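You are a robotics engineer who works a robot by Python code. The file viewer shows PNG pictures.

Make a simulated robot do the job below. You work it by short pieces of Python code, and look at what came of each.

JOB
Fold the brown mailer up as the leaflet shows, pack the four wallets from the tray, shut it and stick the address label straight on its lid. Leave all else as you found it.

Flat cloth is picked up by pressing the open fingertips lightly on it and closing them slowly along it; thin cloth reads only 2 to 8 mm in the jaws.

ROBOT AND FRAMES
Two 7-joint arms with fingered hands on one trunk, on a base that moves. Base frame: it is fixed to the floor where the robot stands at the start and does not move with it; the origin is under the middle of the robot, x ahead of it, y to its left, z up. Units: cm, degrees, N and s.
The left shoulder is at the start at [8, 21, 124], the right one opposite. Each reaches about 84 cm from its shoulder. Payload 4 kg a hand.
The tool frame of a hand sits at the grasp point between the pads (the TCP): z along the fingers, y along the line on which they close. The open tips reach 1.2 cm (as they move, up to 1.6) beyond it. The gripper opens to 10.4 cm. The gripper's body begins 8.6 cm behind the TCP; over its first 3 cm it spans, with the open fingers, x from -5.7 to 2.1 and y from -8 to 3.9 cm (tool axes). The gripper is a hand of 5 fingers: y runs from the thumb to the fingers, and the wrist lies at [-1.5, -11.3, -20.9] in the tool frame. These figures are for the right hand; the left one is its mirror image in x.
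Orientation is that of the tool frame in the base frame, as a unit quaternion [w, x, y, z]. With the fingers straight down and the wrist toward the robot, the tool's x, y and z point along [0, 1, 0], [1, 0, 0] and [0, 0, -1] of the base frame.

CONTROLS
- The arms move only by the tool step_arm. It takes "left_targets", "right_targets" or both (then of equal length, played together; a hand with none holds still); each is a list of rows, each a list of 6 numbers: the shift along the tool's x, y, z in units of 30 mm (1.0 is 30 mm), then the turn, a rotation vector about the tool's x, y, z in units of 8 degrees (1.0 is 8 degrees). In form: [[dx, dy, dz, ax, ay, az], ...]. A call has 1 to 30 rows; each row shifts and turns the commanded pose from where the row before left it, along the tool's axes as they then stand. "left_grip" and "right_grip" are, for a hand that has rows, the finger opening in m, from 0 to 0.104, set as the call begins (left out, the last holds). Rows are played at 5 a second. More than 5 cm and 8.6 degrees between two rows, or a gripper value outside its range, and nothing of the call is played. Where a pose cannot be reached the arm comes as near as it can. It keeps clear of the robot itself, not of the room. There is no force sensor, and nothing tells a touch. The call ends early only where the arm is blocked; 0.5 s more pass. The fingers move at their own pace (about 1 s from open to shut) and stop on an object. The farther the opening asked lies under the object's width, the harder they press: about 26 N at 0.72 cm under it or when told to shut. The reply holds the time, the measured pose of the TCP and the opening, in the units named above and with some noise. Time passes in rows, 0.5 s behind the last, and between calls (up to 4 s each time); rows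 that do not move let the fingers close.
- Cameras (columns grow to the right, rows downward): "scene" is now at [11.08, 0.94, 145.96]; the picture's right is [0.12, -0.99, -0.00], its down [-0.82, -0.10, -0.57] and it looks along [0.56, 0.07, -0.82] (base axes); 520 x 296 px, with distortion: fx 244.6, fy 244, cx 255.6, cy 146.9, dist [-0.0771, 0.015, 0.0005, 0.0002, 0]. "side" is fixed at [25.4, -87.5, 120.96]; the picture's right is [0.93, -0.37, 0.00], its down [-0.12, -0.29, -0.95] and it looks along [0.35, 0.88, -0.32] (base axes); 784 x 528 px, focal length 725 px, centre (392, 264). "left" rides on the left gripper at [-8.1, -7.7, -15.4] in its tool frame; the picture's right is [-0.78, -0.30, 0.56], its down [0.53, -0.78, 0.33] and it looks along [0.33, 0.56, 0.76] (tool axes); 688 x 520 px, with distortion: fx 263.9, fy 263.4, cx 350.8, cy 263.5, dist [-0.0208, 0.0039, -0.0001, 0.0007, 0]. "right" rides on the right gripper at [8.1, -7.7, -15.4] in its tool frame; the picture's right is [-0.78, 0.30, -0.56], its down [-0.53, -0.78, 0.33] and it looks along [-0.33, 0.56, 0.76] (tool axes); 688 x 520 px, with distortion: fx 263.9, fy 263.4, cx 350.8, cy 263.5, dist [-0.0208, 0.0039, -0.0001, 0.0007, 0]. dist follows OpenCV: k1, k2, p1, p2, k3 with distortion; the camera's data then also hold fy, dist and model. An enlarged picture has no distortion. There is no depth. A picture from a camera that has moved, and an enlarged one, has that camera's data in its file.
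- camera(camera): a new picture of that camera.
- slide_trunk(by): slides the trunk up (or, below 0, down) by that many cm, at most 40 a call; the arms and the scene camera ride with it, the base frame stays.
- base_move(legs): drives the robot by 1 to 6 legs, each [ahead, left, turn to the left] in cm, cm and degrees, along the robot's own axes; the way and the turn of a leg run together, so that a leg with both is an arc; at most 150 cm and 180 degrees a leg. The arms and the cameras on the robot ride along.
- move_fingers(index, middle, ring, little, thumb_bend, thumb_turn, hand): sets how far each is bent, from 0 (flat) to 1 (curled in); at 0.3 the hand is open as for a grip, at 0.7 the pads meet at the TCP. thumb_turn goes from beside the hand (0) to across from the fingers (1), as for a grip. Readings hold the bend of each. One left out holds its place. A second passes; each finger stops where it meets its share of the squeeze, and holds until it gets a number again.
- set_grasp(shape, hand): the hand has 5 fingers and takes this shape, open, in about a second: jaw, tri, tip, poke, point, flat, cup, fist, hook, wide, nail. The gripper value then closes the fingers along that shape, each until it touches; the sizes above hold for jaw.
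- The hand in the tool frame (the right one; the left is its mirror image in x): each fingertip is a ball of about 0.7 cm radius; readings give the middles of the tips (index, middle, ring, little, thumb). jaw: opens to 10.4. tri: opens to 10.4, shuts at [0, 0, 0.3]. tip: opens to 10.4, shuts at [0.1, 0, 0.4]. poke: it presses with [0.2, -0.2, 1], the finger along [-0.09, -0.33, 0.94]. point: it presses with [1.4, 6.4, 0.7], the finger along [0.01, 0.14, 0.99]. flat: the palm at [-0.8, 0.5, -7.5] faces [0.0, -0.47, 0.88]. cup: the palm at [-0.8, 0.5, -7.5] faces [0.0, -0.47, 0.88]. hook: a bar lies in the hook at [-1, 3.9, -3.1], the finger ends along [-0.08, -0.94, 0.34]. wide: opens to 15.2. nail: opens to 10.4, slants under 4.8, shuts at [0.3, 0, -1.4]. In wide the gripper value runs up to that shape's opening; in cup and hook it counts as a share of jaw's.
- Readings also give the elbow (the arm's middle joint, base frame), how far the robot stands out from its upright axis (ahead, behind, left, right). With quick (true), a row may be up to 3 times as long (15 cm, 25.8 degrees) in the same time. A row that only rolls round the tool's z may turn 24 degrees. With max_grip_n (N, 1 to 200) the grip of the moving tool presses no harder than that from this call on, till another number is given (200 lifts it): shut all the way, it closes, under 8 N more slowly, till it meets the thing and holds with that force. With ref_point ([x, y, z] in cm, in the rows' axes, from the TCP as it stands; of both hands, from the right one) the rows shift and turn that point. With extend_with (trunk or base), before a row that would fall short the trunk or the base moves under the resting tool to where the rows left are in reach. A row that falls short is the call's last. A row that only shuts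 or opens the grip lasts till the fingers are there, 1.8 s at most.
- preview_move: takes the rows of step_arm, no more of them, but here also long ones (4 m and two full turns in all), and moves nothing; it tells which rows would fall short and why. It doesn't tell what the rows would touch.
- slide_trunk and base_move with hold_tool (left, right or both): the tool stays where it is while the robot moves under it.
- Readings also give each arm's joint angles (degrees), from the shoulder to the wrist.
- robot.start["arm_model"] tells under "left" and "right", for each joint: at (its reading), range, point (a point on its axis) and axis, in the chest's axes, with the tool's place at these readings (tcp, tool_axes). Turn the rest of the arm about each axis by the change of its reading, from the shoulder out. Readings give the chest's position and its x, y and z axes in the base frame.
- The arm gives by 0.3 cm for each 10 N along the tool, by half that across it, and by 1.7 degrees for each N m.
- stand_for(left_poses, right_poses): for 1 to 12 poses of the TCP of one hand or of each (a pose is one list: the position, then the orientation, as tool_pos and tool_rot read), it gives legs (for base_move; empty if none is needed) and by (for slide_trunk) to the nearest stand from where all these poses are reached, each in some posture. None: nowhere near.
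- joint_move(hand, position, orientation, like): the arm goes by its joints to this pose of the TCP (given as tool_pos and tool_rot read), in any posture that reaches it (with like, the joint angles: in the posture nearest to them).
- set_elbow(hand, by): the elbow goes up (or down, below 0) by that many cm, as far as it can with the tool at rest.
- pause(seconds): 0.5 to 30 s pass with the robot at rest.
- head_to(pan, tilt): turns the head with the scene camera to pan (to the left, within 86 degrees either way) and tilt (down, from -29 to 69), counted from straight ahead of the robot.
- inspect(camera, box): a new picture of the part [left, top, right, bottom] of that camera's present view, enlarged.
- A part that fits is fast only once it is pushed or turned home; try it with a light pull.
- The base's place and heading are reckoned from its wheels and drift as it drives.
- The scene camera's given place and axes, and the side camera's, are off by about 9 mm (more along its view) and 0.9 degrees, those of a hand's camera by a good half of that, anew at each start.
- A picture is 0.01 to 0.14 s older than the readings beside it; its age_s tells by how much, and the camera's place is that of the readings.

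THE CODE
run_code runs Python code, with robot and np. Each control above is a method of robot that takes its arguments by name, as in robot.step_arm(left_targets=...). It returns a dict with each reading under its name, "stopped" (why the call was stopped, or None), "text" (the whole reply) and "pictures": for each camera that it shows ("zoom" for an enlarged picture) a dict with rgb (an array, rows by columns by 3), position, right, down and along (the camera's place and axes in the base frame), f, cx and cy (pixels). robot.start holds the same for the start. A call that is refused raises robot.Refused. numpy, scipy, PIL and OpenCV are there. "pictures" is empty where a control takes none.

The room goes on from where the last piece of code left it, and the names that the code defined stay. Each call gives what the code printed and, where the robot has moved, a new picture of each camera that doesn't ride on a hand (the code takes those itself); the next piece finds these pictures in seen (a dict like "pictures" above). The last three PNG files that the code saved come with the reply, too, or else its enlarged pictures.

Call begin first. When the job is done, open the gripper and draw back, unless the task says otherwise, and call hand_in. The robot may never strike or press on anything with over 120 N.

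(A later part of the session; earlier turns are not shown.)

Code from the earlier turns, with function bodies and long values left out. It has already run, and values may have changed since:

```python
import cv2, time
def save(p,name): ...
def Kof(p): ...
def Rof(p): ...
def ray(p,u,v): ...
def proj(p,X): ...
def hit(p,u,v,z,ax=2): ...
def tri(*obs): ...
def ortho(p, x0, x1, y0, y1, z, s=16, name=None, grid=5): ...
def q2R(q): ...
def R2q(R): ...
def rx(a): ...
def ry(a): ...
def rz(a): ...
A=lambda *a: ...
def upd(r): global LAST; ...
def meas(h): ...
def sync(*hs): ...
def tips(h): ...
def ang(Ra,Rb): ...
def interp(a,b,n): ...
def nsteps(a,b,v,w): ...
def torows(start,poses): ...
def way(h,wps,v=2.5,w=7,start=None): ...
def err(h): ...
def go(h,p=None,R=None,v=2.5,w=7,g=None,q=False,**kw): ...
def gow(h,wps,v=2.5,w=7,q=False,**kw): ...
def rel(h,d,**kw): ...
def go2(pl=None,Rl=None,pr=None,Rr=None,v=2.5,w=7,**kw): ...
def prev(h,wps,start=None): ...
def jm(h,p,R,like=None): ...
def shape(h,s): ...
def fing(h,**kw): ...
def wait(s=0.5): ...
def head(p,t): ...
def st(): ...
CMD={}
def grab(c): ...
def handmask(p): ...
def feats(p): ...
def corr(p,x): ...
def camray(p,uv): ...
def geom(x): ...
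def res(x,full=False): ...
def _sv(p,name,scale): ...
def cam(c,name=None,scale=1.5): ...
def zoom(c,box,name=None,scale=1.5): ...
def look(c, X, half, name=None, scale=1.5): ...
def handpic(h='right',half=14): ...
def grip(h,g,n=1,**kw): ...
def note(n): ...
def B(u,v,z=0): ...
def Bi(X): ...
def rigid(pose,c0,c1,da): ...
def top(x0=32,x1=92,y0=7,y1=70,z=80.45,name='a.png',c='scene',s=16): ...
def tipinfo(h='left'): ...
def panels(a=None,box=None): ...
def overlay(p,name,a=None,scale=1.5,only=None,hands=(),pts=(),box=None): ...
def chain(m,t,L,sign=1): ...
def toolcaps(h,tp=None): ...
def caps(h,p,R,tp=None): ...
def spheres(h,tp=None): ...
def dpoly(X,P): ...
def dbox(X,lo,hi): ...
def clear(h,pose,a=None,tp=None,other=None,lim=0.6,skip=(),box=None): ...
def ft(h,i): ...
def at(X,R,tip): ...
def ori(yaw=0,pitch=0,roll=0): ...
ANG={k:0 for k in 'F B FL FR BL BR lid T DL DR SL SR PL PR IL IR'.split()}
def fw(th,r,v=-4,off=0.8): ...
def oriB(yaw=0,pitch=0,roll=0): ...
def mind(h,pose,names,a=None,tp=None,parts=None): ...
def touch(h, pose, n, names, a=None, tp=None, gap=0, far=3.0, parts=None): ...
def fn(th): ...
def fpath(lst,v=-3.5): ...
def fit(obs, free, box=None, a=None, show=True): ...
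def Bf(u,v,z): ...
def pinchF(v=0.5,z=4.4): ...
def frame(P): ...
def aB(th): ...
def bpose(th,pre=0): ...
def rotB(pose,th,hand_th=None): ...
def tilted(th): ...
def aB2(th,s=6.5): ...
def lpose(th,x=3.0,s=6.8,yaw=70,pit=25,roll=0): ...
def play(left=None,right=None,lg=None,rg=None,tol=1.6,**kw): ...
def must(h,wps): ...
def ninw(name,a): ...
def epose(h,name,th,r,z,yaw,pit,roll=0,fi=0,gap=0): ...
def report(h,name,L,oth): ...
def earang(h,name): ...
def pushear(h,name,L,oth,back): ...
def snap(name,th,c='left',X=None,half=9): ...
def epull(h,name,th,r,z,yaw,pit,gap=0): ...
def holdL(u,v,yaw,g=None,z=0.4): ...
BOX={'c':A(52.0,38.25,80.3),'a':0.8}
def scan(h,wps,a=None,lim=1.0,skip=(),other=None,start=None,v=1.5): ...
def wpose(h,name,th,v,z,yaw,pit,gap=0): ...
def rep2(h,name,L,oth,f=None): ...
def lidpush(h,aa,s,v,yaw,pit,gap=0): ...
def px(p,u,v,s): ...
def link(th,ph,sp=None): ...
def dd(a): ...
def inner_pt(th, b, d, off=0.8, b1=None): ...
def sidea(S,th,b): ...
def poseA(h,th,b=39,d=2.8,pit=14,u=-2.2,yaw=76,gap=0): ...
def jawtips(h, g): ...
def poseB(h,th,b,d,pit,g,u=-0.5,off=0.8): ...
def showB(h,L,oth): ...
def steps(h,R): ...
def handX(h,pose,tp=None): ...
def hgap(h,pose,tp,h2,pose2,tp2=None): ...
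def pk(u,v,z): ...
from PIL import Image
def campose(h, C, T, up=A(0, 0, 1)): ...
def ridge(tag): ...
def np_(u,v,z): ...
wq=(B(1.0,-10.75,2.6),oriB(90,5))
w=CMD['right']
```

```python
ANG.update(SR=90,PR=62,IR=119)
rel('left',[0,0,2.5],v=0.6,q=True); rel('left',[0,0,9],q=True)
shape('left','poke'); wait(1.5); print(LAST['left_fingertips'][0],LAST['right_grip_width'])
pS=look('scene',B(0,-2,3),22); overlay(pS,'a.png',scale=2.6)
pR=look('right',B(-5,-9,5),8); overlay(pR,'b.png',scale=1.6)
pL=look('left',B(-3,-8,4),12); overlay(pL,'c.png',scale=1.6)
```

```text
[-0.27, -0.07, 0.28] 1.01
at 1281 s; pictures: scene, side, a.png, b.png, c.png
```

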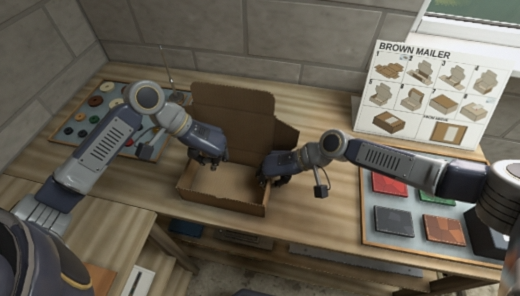

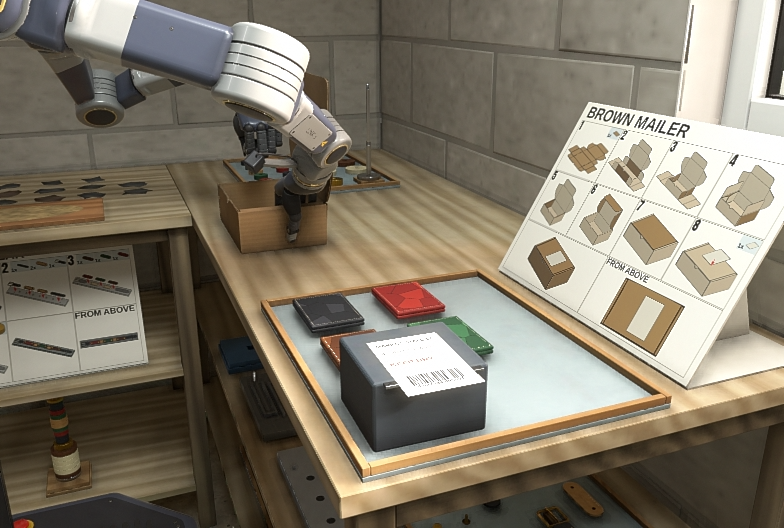

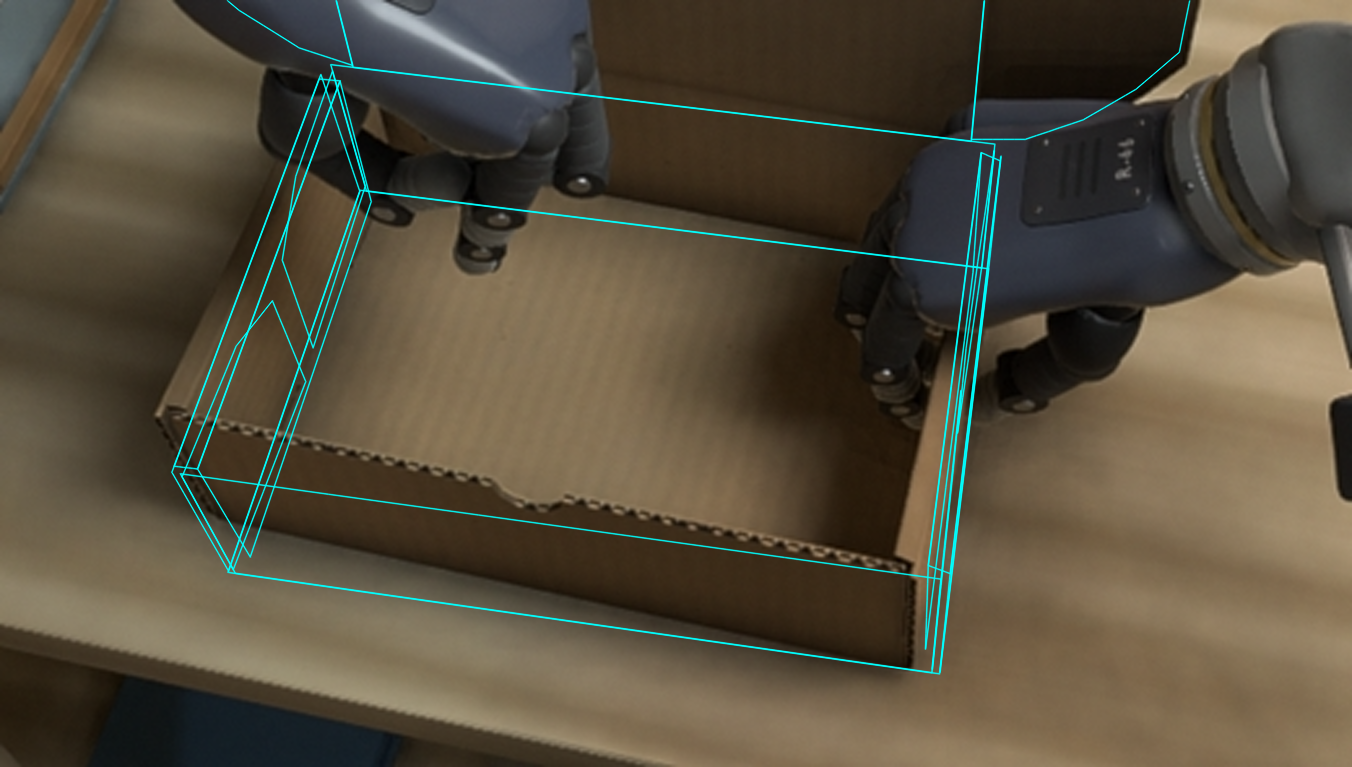

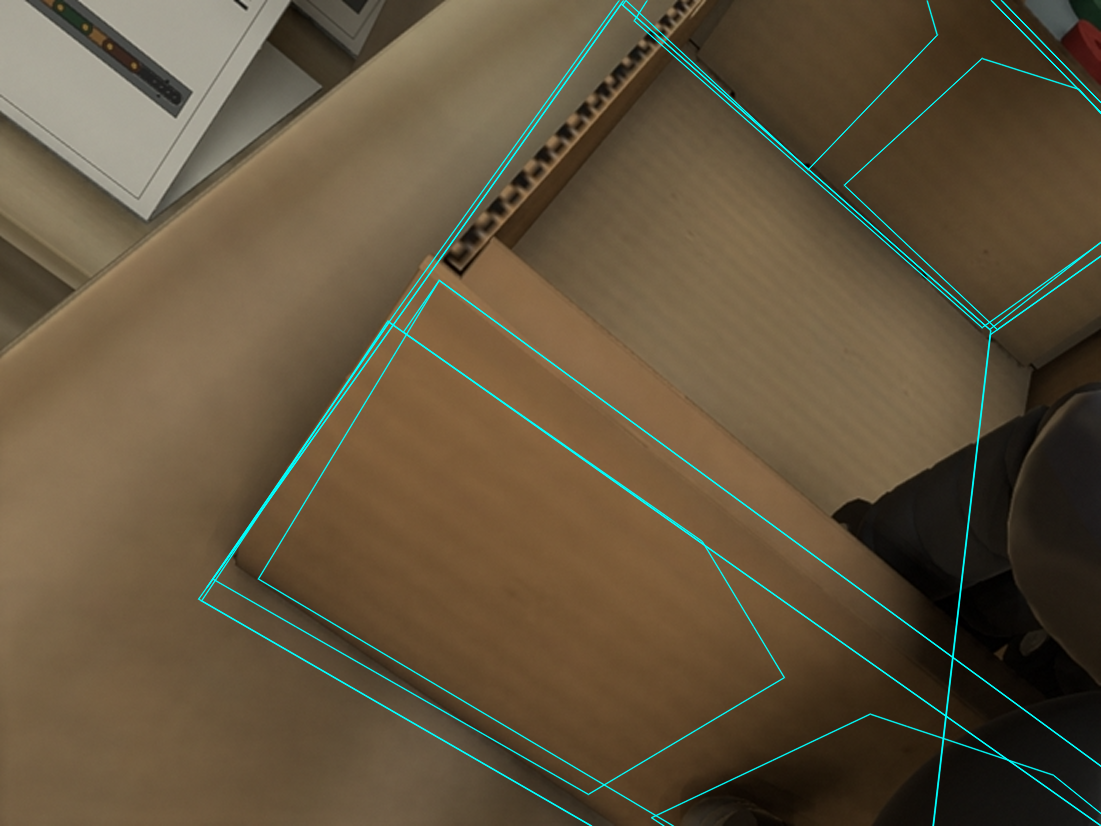

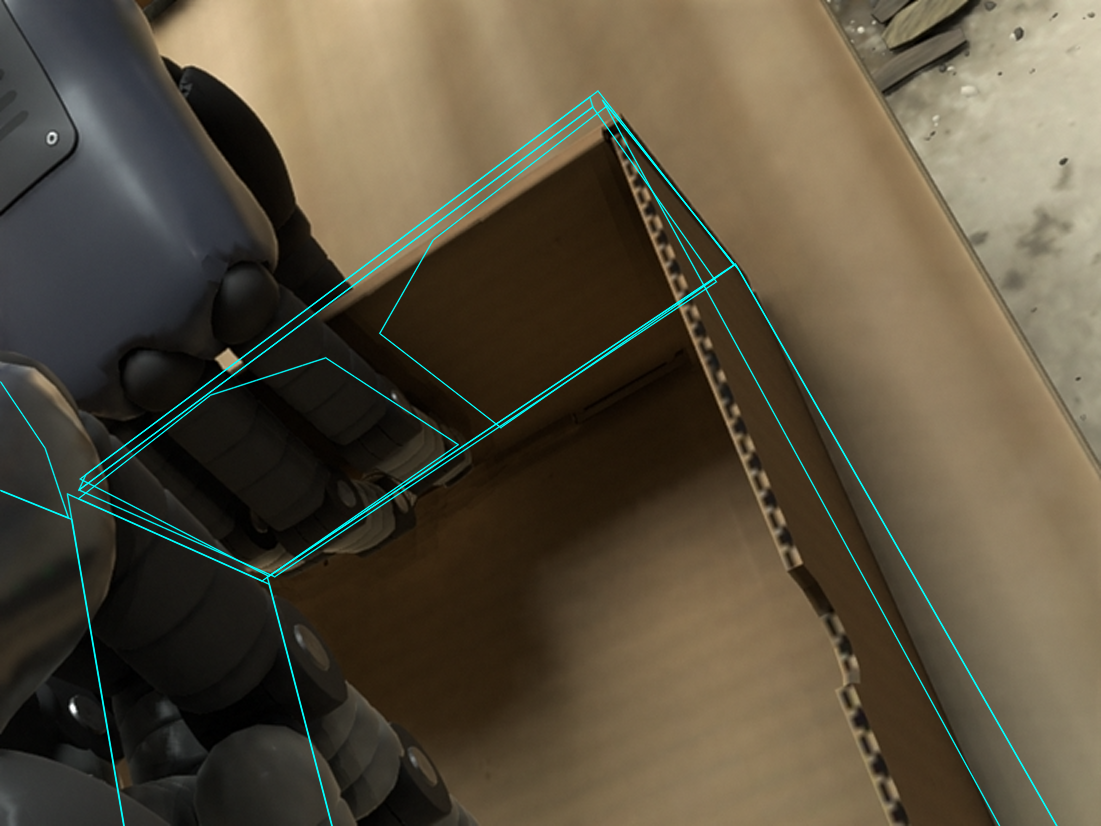

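```python
obs=[(pS,'SL',2,157,415,2.6),(pS,'SR',1,916,574,2.6),(pS,'SR',0,912,667,2.6),(pR,'SR',1,425,260,1.6),(pR,'SR',0,236,562,1.6),(pL,'SR',1,619,117,1.6)]
bx,aa=fit(obs,['x','y','a']); BOX.update(bx)
print('ridge left cam',Bi(hit(*px(pL,603,134,1.6),80.3+7.8)),'right cam',Bi(hit(*px(pR,496,237,1.6),80.3+7.8)))
tk=ft('left',0).copy(); Rk=oriB(-46,19,2)
P=[pk(-6.5,-3,12),pk(-6.5,-9,10.5),pk(-6.4,-11.25,9.2)]
for w in P+[pk(-6.4,-11.25,8.2)]: print(hgap('left',w,None,'right',meas('right')),clear('left',w,lim=1.0))
print(prev('left',P+[pk(-6.4,-11.25,6.3)])[:400])
```

```text
fit {'c': array([53.12, 45.74, 80.3 ]), 'a': np.float64(-0.3587741602822154)} {} res [0.13 0.03 0.11 0.14 0.13 0.12]
ridge left cam [ -7.39 -11.18   7.8 ] right cam [ -7.19 -11.01   7.8 ]
(np.float64(7.3), np.str_('md1'), np.str_('palm')) 
(np.float64(3.6), np.str_('md1'), np.str_('palm')) 
(np.float64(2.4), np.str_('rg1'), np.str_('palm')) ix3/IR:0.7 ix3/PR:0.7
(np.float64(1.8), np.str_('rg1'), np.str_('palm')) ix3/IR:-0.3 ix3/PR:-0.3 ix3/SR:0.2 ix3/FR:0.4 ix3/F:0.7
every row is in reach
left fingertips at the last pose, as now bent (base frame): [[46.6, 34.6, 86.7], [46.0, 36.7, 91.4], [46.8, 38.2, 92.1], [47.4, 39.4, 92.7], [45.2, 35.5, 90.8]]
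at 1281 s; pictures: scene, side
```

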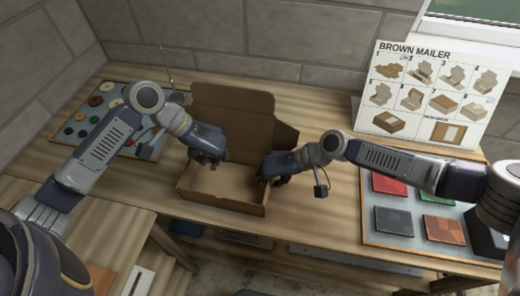

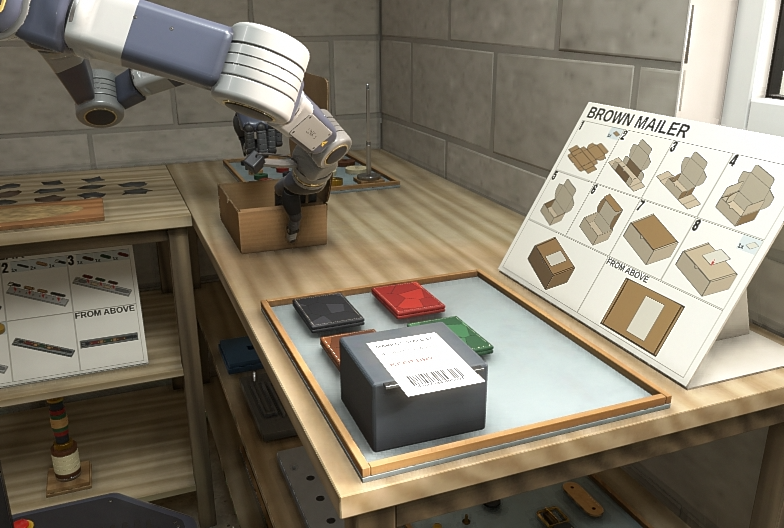

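```python
gow('left',P[:1],q=True); print(LAST['left_elbow']); gow('left',P[1:],v=1,q=True); print(Bi(tips('left')[0]),err('left'),LAST['left_elbow'])
pts=[tips('left')[0],B(*Bi(tips('left')[0])[:2],7.8)]
pL=look('left',B(-6,-11.2,8),4); overlay(pL,'b.png',scale=1.3,only=['PR','F'],pts=pts)
pR=look('right',B(-6,-11.2,8),4); overlay(pR,'c.png',scale=1.3,only=['PR','F'],pts=pts)
pD=look('side',B(-6,-11.2,8),4); overlay(pD,'a.png',scale=1.0,only=['PR','F'],pts=pts)
```

```text
[9.65, 68.86, 99.37]
[ -6.35 -11.19   9.23] (array([0.05, 0.06, 0.03]), np.float64(0.24)) [14.82, 68.73, 98.3]
at 1285 s; pictures: scene, side, b.png, c.png, a.png
```

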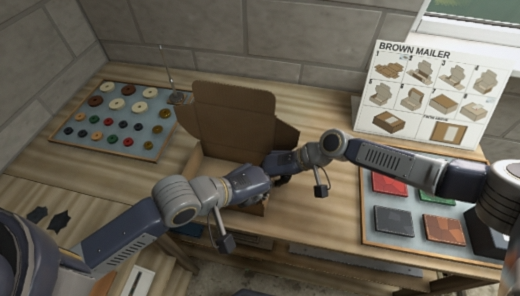

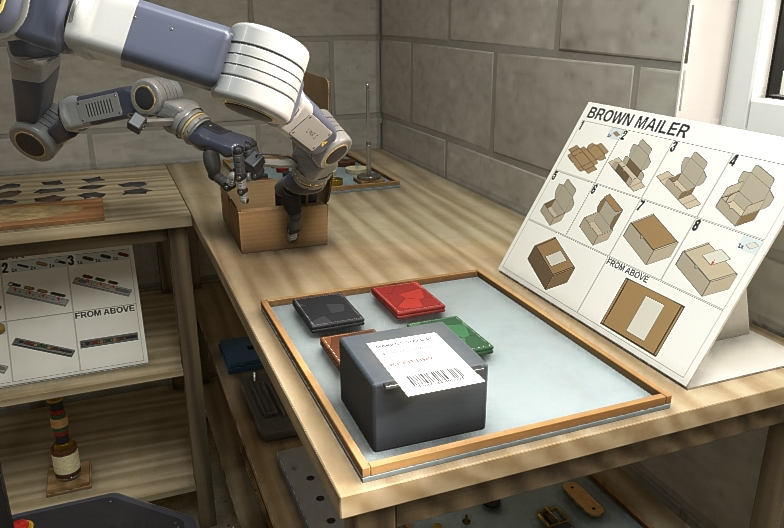

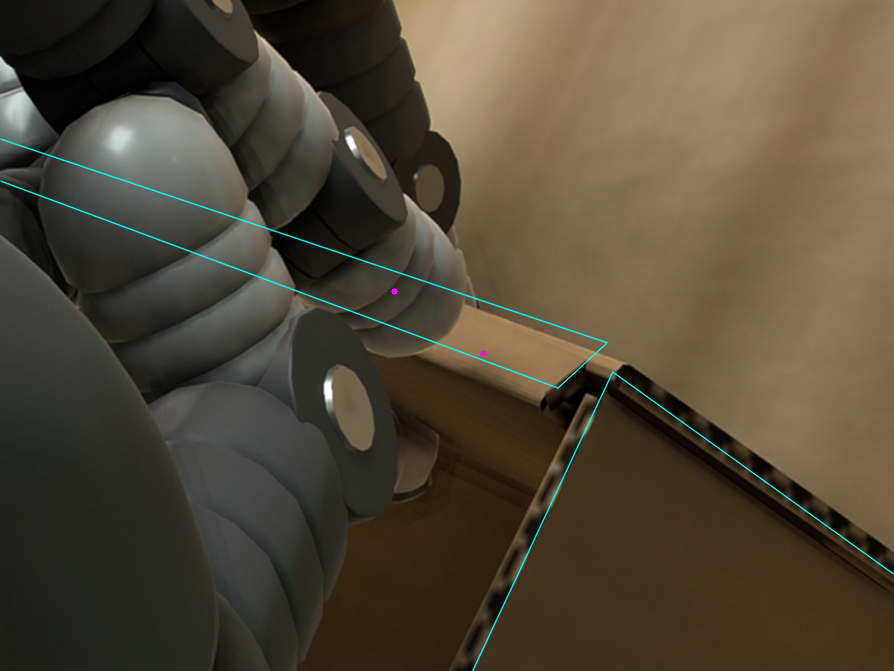

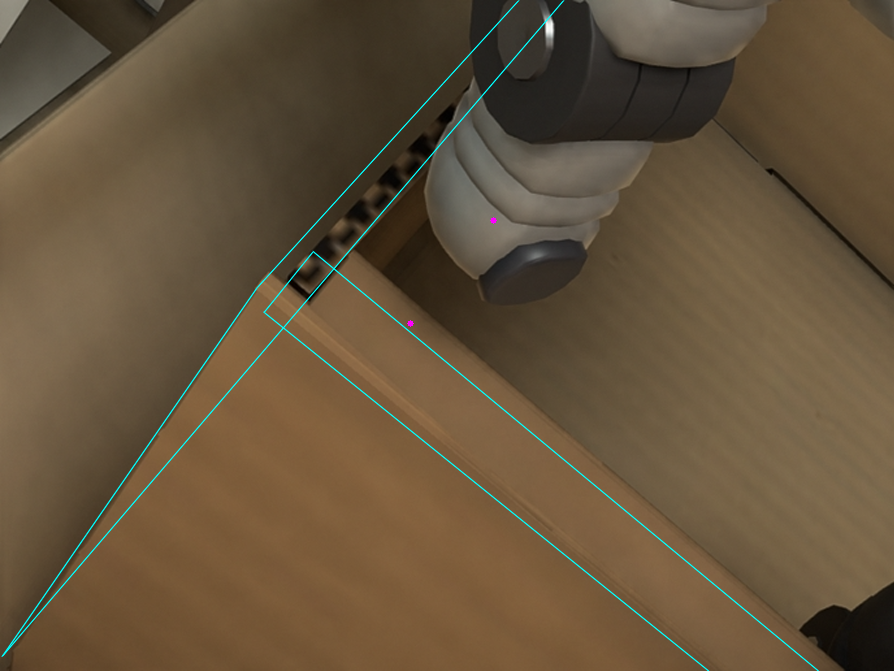

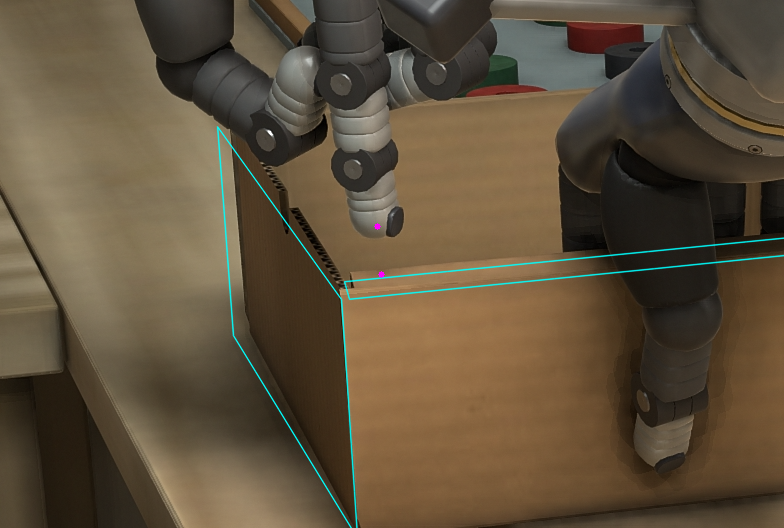

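```python
def ridge(tag):
    print(tag,Bi(tips('left')[0]),err('left'),LAST['left_fingertips'][0],LAST['right_grip_width'])
    p=look('left',B(-7,-11.3,7.4),2); return cv2.resize(p['rgb'],(688,520))
gow('left',[pk(-6.3,-11.25,8.4)],v=0.3,q=True); ims=[ridge(8.4)]
for z in (7.7,7.2,6.8):
    play(left=way('left',[pk(-6.3,-11.25,z)],v=0.2),tol=2.6); ims.append(ridge(z))
Image.fromarray(np.vstack([np.hstack(ims[:2]),np.hstack(ims[2:])])).save('a.png')
```

```text
8.4 [ -6.43 -11.06   8.57] (array([-0.13,  0.2 ,  0.17]), np.float64(0.24)) [-0.27, -0.07, 0.28] 0.98
7.7 [ -6.26 -11.1    8.14] (array([-0.13,  0.15,  0.37]), np.float64(0.19)) [-0.14, 0.06, 0.26] 0.98
7.2 [ -6.08 -11.47   8.07] (array([-0.04, -0.06,  0.85]), np.float64(0.55)) [-0.19, 0.21, 0.36] 0.98
6.8 [ -6.1  -11.73   7.75] (array([-0.11, -0.24,  0.9 ]), np.float64(0.75)) [-0.21, 0.31, 0.37] 0.98
at 1289 s; pictures: scene, side, a.png
```

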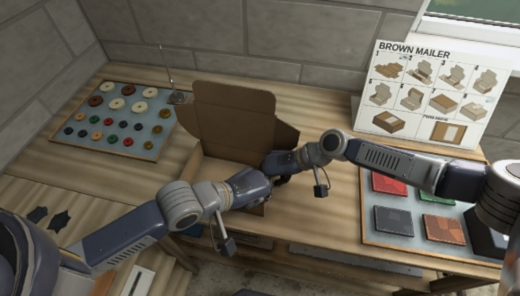

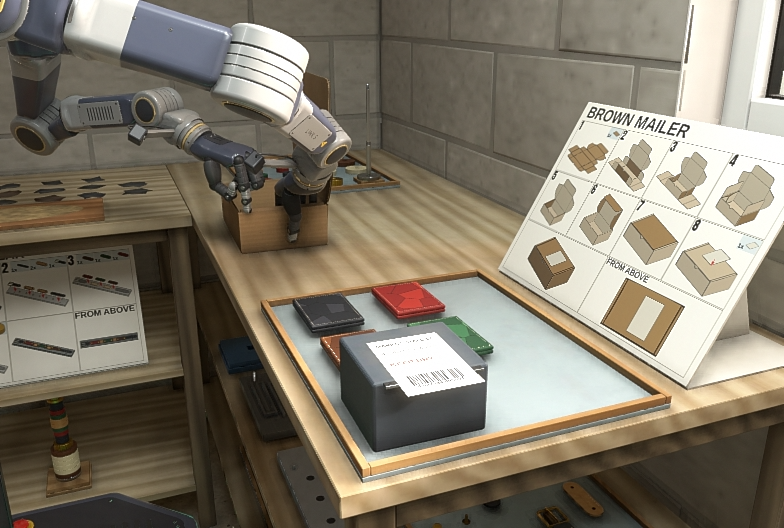

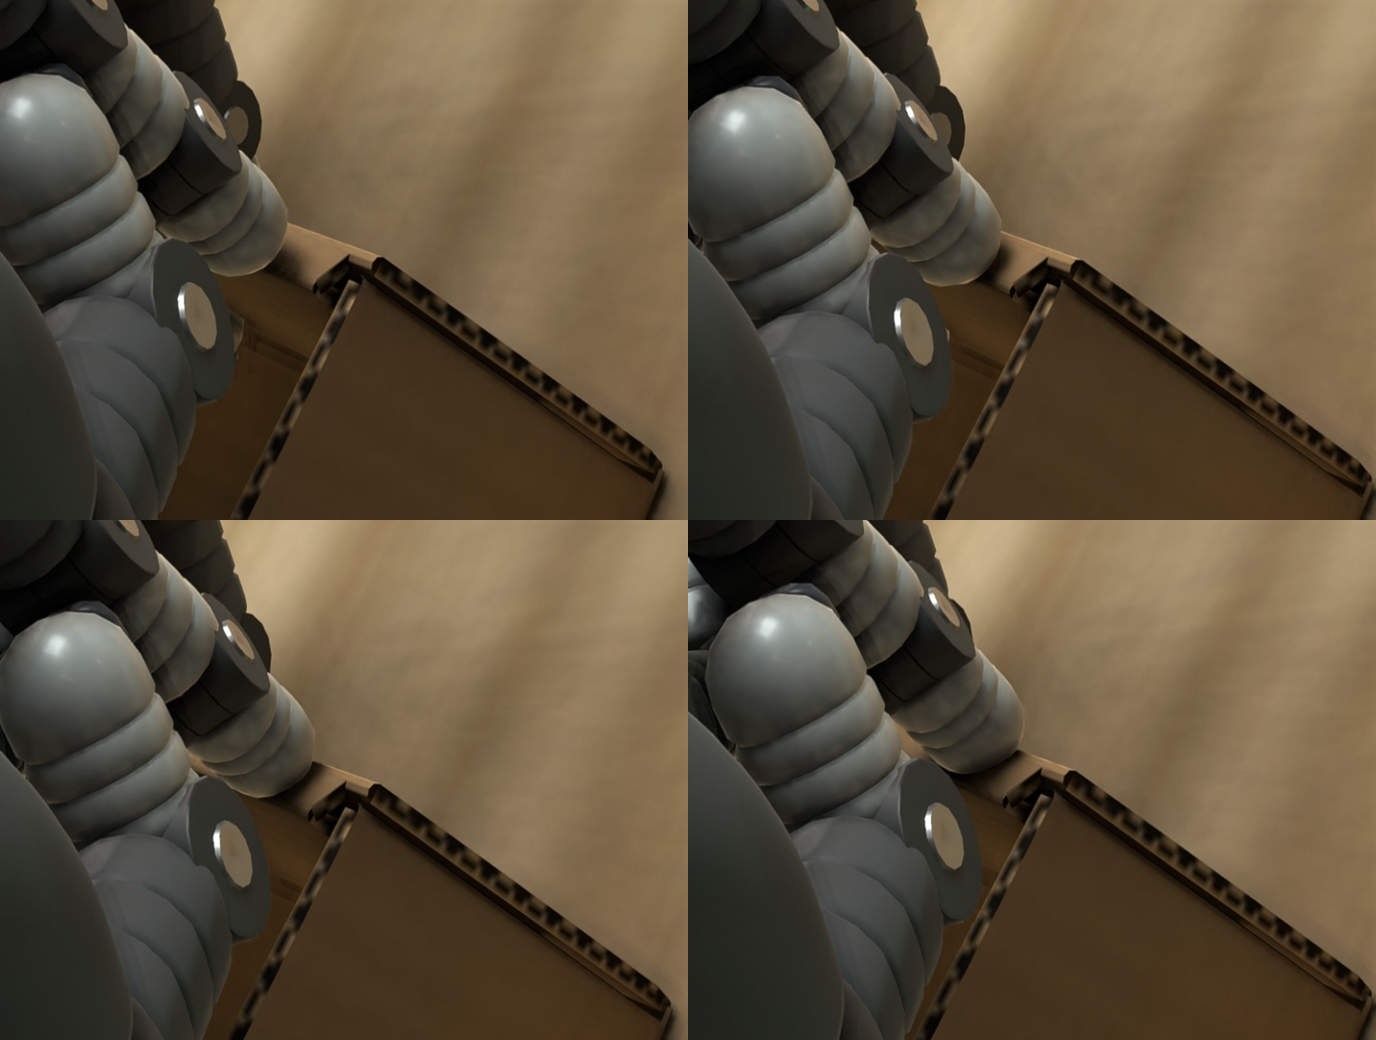

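```python
play(left=way('left',[pk(-6.3,-11.25,8.9)],v=0.3),tol=2.6)
gow('left',[pk(-6.2,-10.9,8.9),pk(-6.2,-10.9,8.4)],v=0.3,q=True); ims=[ridge(8.4)]
pR=look('right',B(-6,-11.2,8),3,'c.png',1.0)
for z in (7.8,7.4):
    play(left=way('left',[pk(-6.2,-10.9,z)],v=0.2),tol=2.6); ims.append(ridge(z))
pR=look('right',B(-6,-11.2,8),3); ims.append(cv2.resize(pR['rgb'],(688,520)))
Image.fromarray(np.vstack([np.hstack(ims[:2]),np.hstack(ims[2:])])).save('a.png')
```

```text
8.4 [ -6.21 -10.79   8.53] (array([-0.01,  0.13,  0.16]), np.float64(0.14)) [-0.29, -0.07, 0.31] 0.74
7.8 [ -6.02 -10.9    8.25] (array([-0.03,  0.04,  0.41]), np.float64(0.19)) [-0.15, 0.1, 0.3] 0.74
7.4 [ -6.15 -10.98   8.11] (array([-0.16, -0.04,  0.66]), np.float64(0.77)) [-0.15, 0.1, 0.3] 0.74
at 1294 s; pictures: scene, side, c.png, a.png
```

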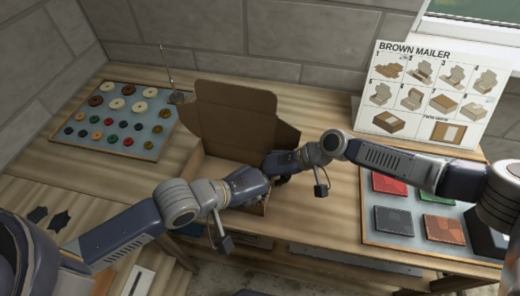

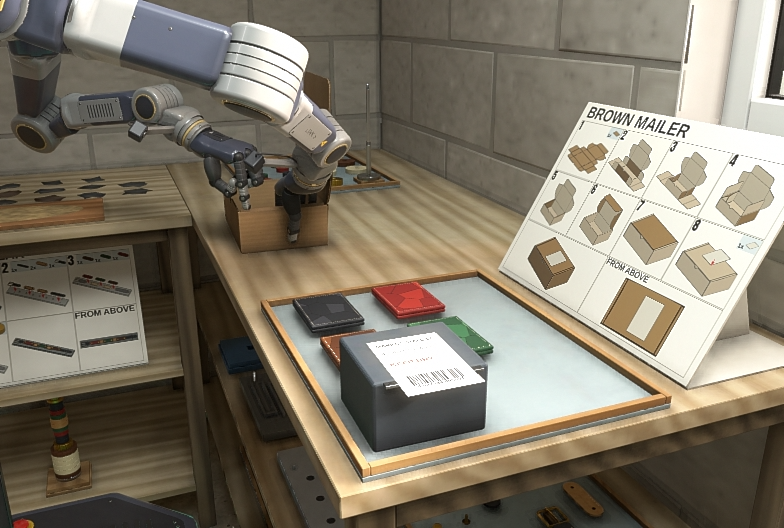

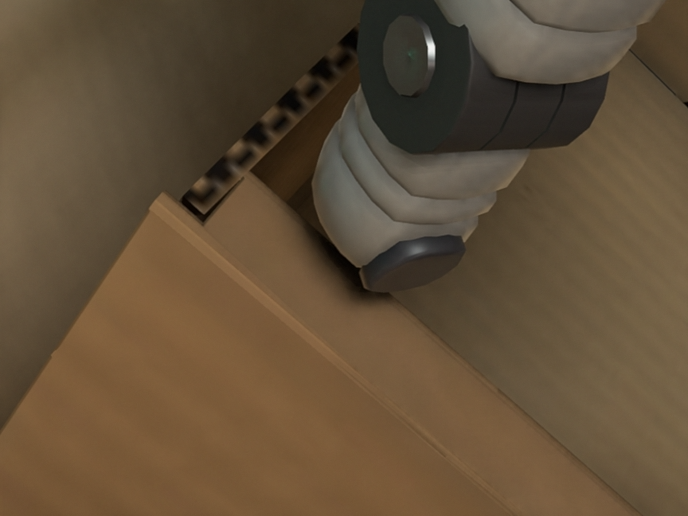

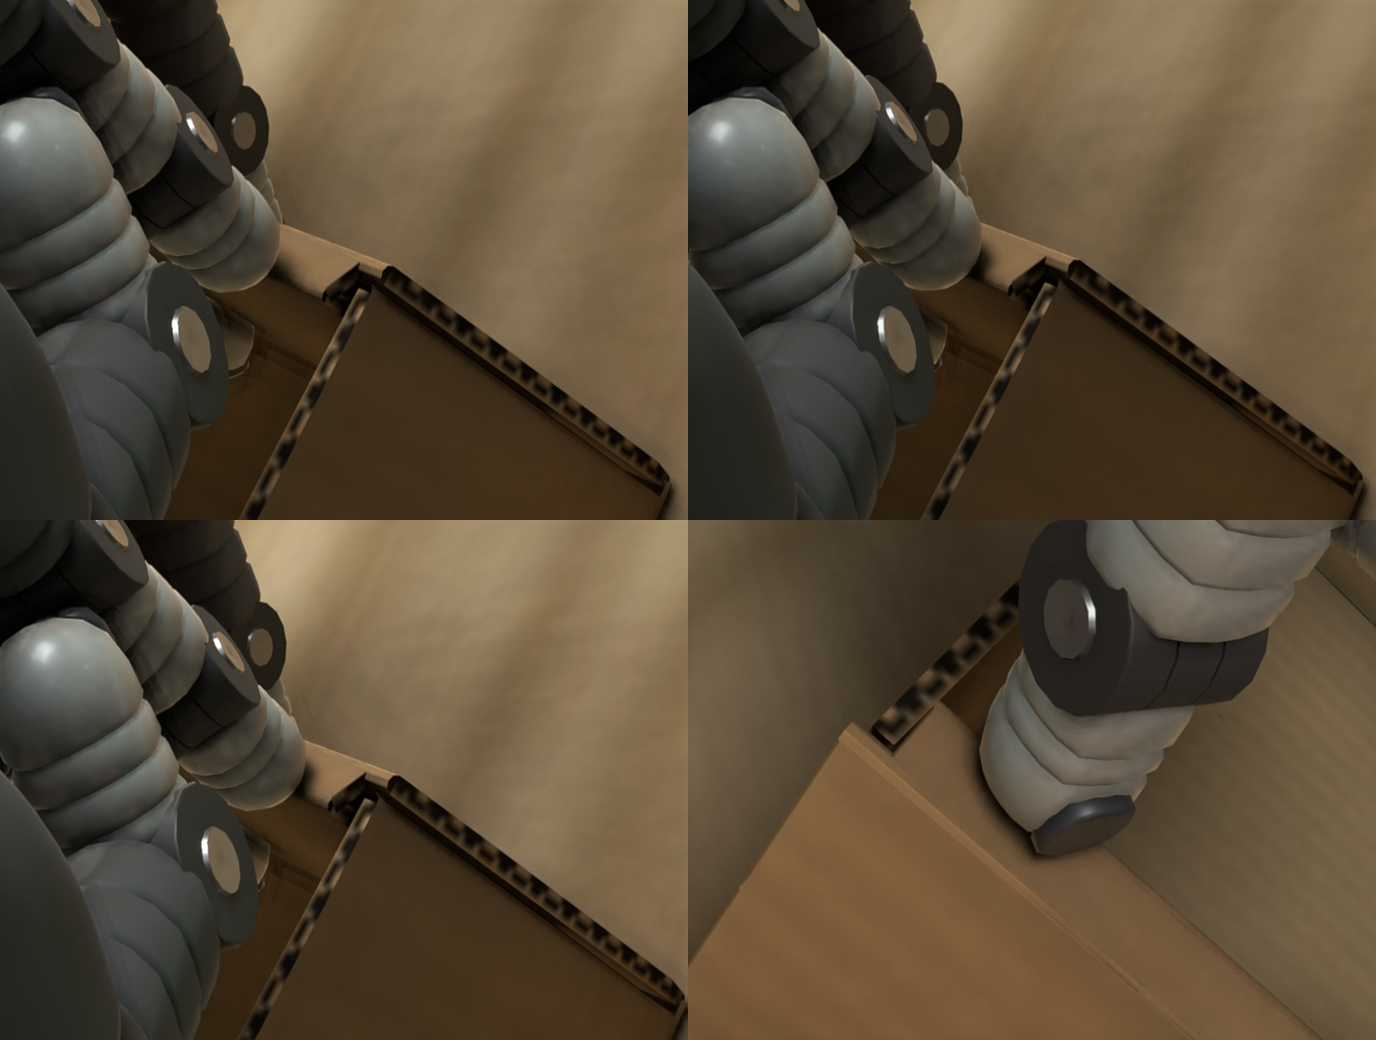

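```python
ims=[]
for v,z in ((-10.7,7.1),(-10.6,6.8),(-10.55,6.5)):
    play(left=way('left',[pk(-6.2,v,z)],v=0.2),tol=2.6); ims.append(ridge(z))
    t=Bi(tips('left')[0])
    if t[1]<-11.35 or t[1]>-10.45: break
pR=look('right',B(-6,-11.2,8),3); ims.append(cv2.resize(pR['rgb'],(688,520)))
while len(ims)<4: ims.append(ims[0]*0)
Image.fromarray(np.vstack([np.hstack(ims[:2]),np.hstack(ims[2:])])).save('a.png')
```

```text
7.1 [ -6.15 -10.96   8.12] (array([-0.16, -0.22,  0.97]), np.float64(1.0)) [-0.15, 0.1, 0.3] 0.74
6.8 [ -6.07 -10.85   7.93] (array([-0.14, -0.01,  1.19]), np.float64(1.17)) [-0.25, 0.24, 0.46] 0.74
6.5 [ -6.14 -10.86   8.01] (array([-0.07, -0.17,  1.49]), np.float64(1.42)) [-0.27, 0.1, 0.33] 0.74
at 1297 s; pictures: scene, side, a.png
```

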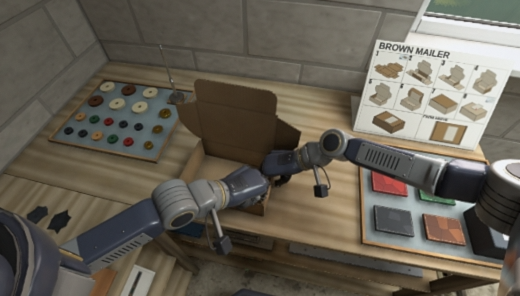

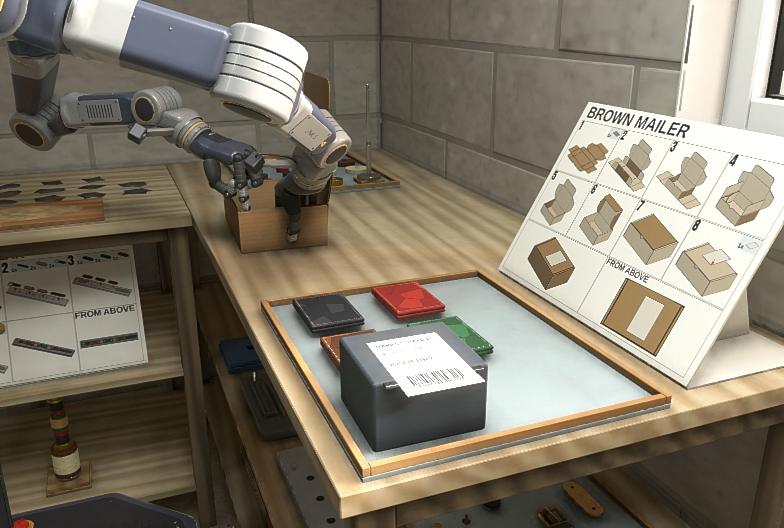

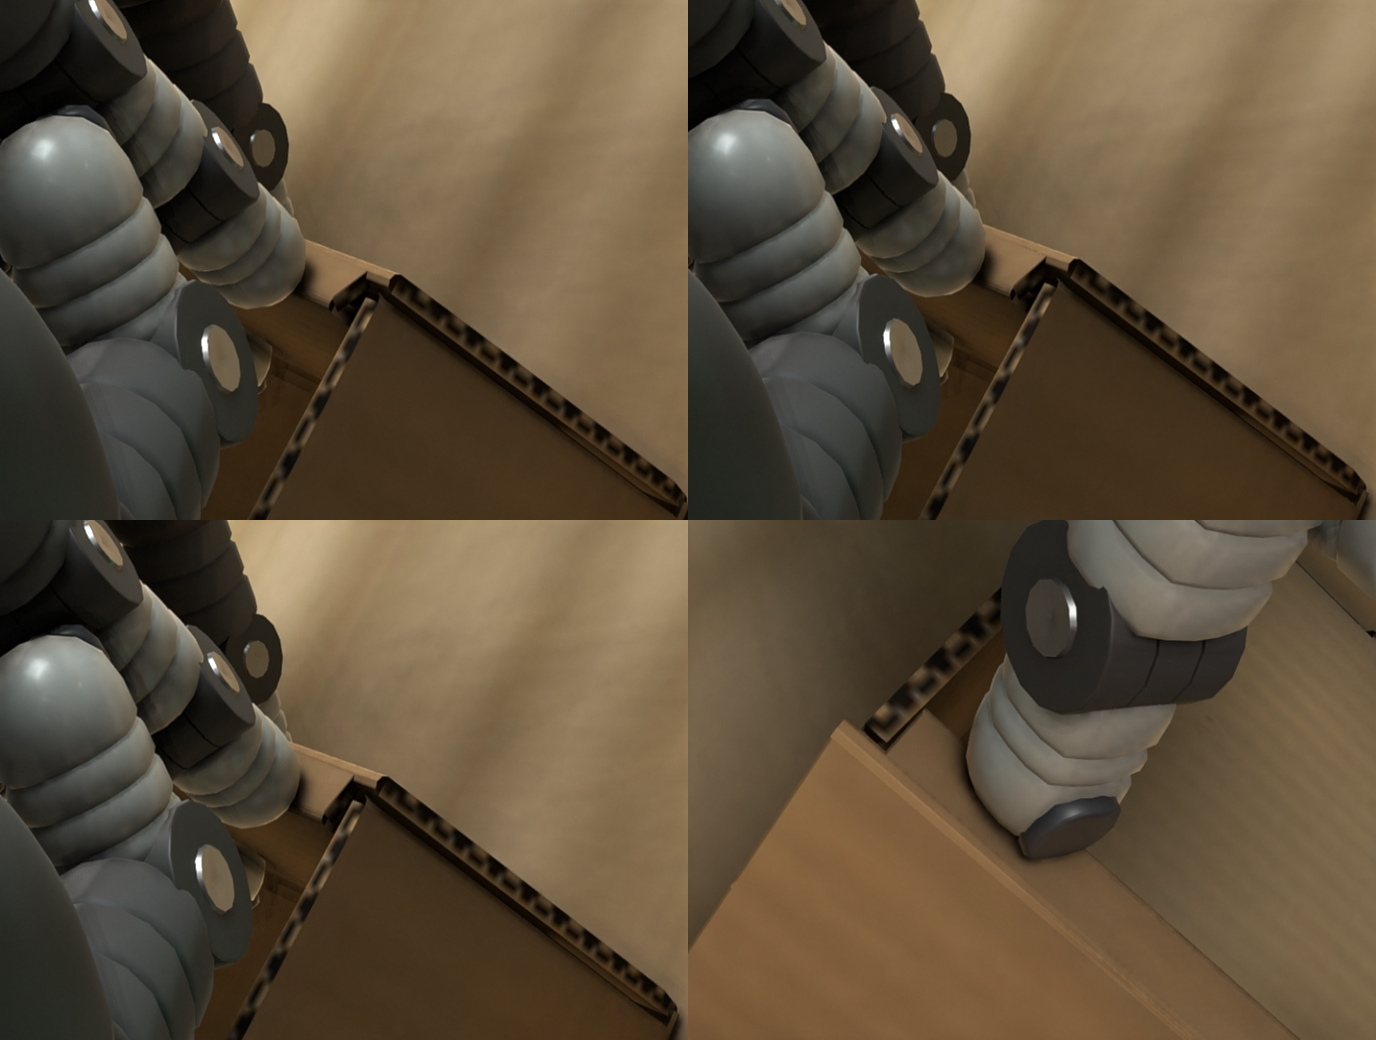

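```python
import inspect as _i
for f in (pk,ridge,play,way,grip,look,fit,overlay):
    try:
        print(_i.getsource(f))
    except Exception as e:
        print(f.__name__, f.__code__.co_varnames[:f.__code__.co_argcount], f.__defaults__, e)
ridge('r0')
```

```text
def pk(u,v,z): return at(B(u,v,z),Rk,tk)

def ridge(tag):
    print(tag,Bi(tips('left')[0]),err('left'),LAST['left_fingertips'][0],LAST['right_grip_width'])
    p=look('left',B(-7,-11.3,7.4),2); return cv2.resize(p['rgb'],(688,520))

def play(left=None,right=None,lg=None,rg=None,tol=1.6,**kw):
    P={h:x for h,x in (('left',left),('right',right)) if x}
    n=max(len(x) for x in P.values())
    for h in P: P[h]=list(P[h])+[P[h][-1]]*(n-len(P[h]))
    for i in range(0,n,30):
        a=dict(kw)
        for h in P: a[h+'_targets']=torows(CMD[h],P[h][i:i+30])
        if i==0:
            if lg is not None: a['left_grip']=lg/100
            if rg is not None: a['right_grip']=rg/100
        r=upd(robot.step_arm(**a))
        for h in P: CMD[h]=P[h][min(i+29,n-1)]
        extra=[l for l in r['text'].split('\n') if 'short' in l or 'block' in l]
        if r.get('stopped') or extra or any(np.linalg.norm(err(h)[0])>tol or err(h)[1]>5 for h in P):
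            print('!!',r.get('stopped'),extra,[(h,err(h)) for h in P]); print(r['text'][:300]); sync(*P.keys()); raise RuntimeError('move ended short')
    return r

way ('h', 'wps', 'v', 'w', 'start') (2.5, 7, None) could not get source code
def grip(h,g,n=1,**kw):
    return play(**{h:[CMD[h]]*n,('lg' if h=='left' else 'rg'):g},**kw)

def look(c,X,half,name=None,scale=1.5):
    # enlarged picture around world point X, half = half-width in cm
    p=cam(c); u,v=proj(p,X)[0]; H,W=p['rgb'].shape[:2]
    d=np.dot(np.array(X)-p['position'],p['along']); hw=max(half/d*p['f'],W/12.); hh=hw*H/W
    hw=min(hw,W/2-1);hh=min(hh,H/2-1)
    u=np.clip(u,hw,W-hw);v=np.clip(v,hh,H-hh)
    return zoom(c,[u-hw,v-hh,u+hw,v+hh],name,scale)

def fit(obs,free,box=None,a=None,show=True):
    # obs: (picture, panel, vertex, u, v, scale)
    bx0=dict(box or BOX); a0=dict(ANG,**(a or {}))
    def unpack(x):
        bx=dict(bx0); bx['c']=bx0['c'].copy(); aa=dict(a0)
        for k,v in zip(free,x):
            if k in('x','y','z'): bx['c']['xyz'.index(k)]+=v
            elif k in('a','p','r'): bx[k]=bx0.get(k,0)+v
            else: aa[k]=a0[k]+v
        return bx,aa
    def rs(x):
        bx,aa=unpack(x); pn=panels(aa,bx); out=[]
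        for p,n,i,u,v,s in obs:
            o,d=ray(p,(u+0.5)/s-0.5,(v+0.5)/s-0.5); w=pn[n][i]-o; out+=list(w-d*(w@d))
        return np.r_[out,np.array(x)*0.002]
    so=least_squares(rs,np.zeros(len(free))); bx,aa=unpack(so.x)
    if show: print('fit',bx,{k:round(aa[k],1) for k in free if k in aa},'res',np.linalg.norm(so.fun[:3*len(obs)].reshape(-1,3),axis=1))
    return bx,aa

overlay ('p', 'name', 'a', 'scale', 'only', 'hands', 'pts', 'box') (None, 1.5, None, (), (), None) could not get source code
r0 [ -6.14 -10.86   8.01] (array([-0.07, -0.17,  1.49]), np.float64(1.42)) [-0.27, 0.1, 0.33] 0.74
at 1297 s; pictures: 1804_zoom.png
```

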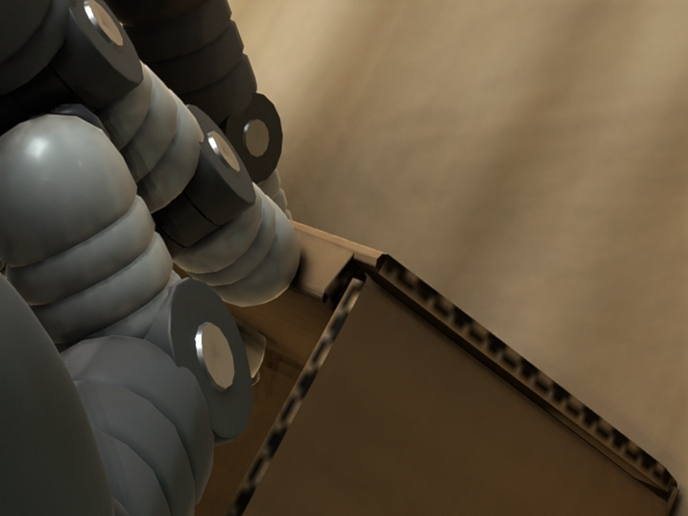

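```python
ims=[]
for z in (6.3,6.1):
    play(left=way('left',[pk(-6.2,-10.55,z)],v=0.2),tol=2.6)
    ims.append(ridge(str(z)))
Image.fromarray(np.hstack(ims)).save('r.png')
```

```text
6.3 [ -6.11 -10.7    7.79] (array([ 0.03, -0.2 ,  1.52]), np.float64(1.51)) [-0.19, -0.09, 0.31] 0.74
6.1 [ -6.18 -10.71   8.01] (array([-0.16, -0.12,  1.85]), np.float64(1.8)) [-0.16, 0.08, 0.28] 0.81
at 1299 s; pictures: scene, side, r.png
```

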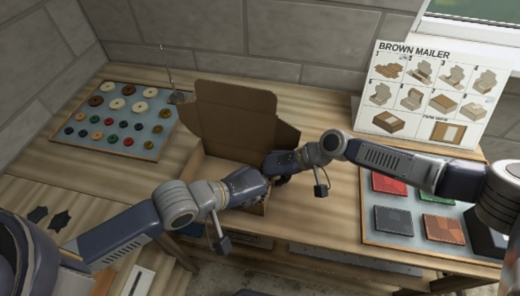

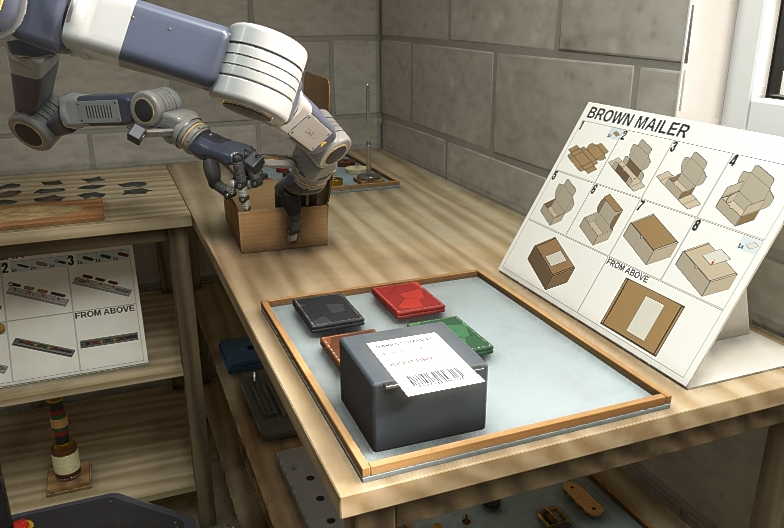

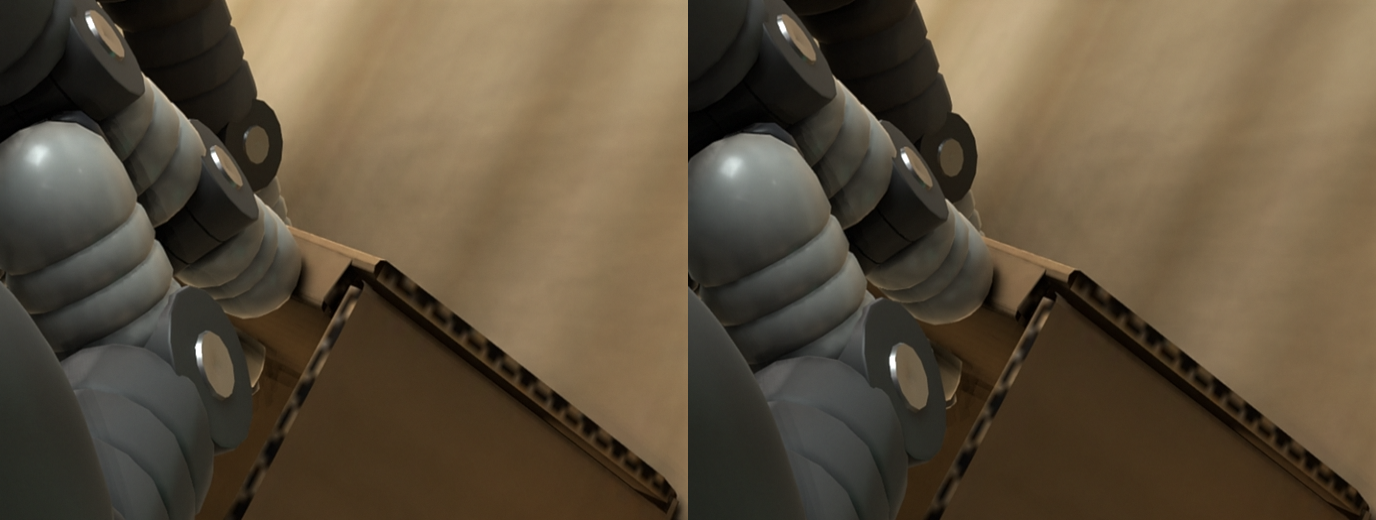

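```python
ims=[]
play(left=way('left',[pk(-6.2,-10.55,6.5)],v=0.2),tol=2.6)
grip('right',1.6,3,tol=2.6); ims.append(ridge('loose'))
grip('right',0.3,3,tol=2.6); ims.append(ridge('sq'))
play(left=way('left',[pk(-6.2,-10.55,6.9)],v=0.2),tol=2.6)
grip('right',1.6,3,tol=2.6); ims.append(ridge('loose2'))
play(left=way('left',[pk(-6.2,-10.55,8.0),pk(-6.2,-10.55,9.5)],v=0.6),tol=2.6); ims.append(ridge('up'))
Image.fromarray(np.vstack([np.hstack(ims[:2]),np.hstack(ims[2:])])).save('r.png')
```

```text
loose [ -6.07 -10.72   7.8 ] (array([-0.05, -0.13,  1.32]), np.float64(1.32)) [-0.17, 0.06, 0.36] 1.66
sq [ -6.09 -10.78   7.9 ] (array([-0.1 , -0.11,  1.35]), np.float64(1.32)) [-0.2, 0.15, 0.31] 0.66
loose2 [ -6.03 -10.88   7.98] (array([-0.04, -0.22,  1.03]), np.float64(0.94)) [-0.2, 0.15, 0.31] 1.46
up [ -6.52 -10.36   9.64] (array([-0.12,  0.12,  0.08]), np.float64(0.24)) [-0.36, -0.24, 0.16] 1.52
at 1307 s; pictures: scene, side, r.png
```

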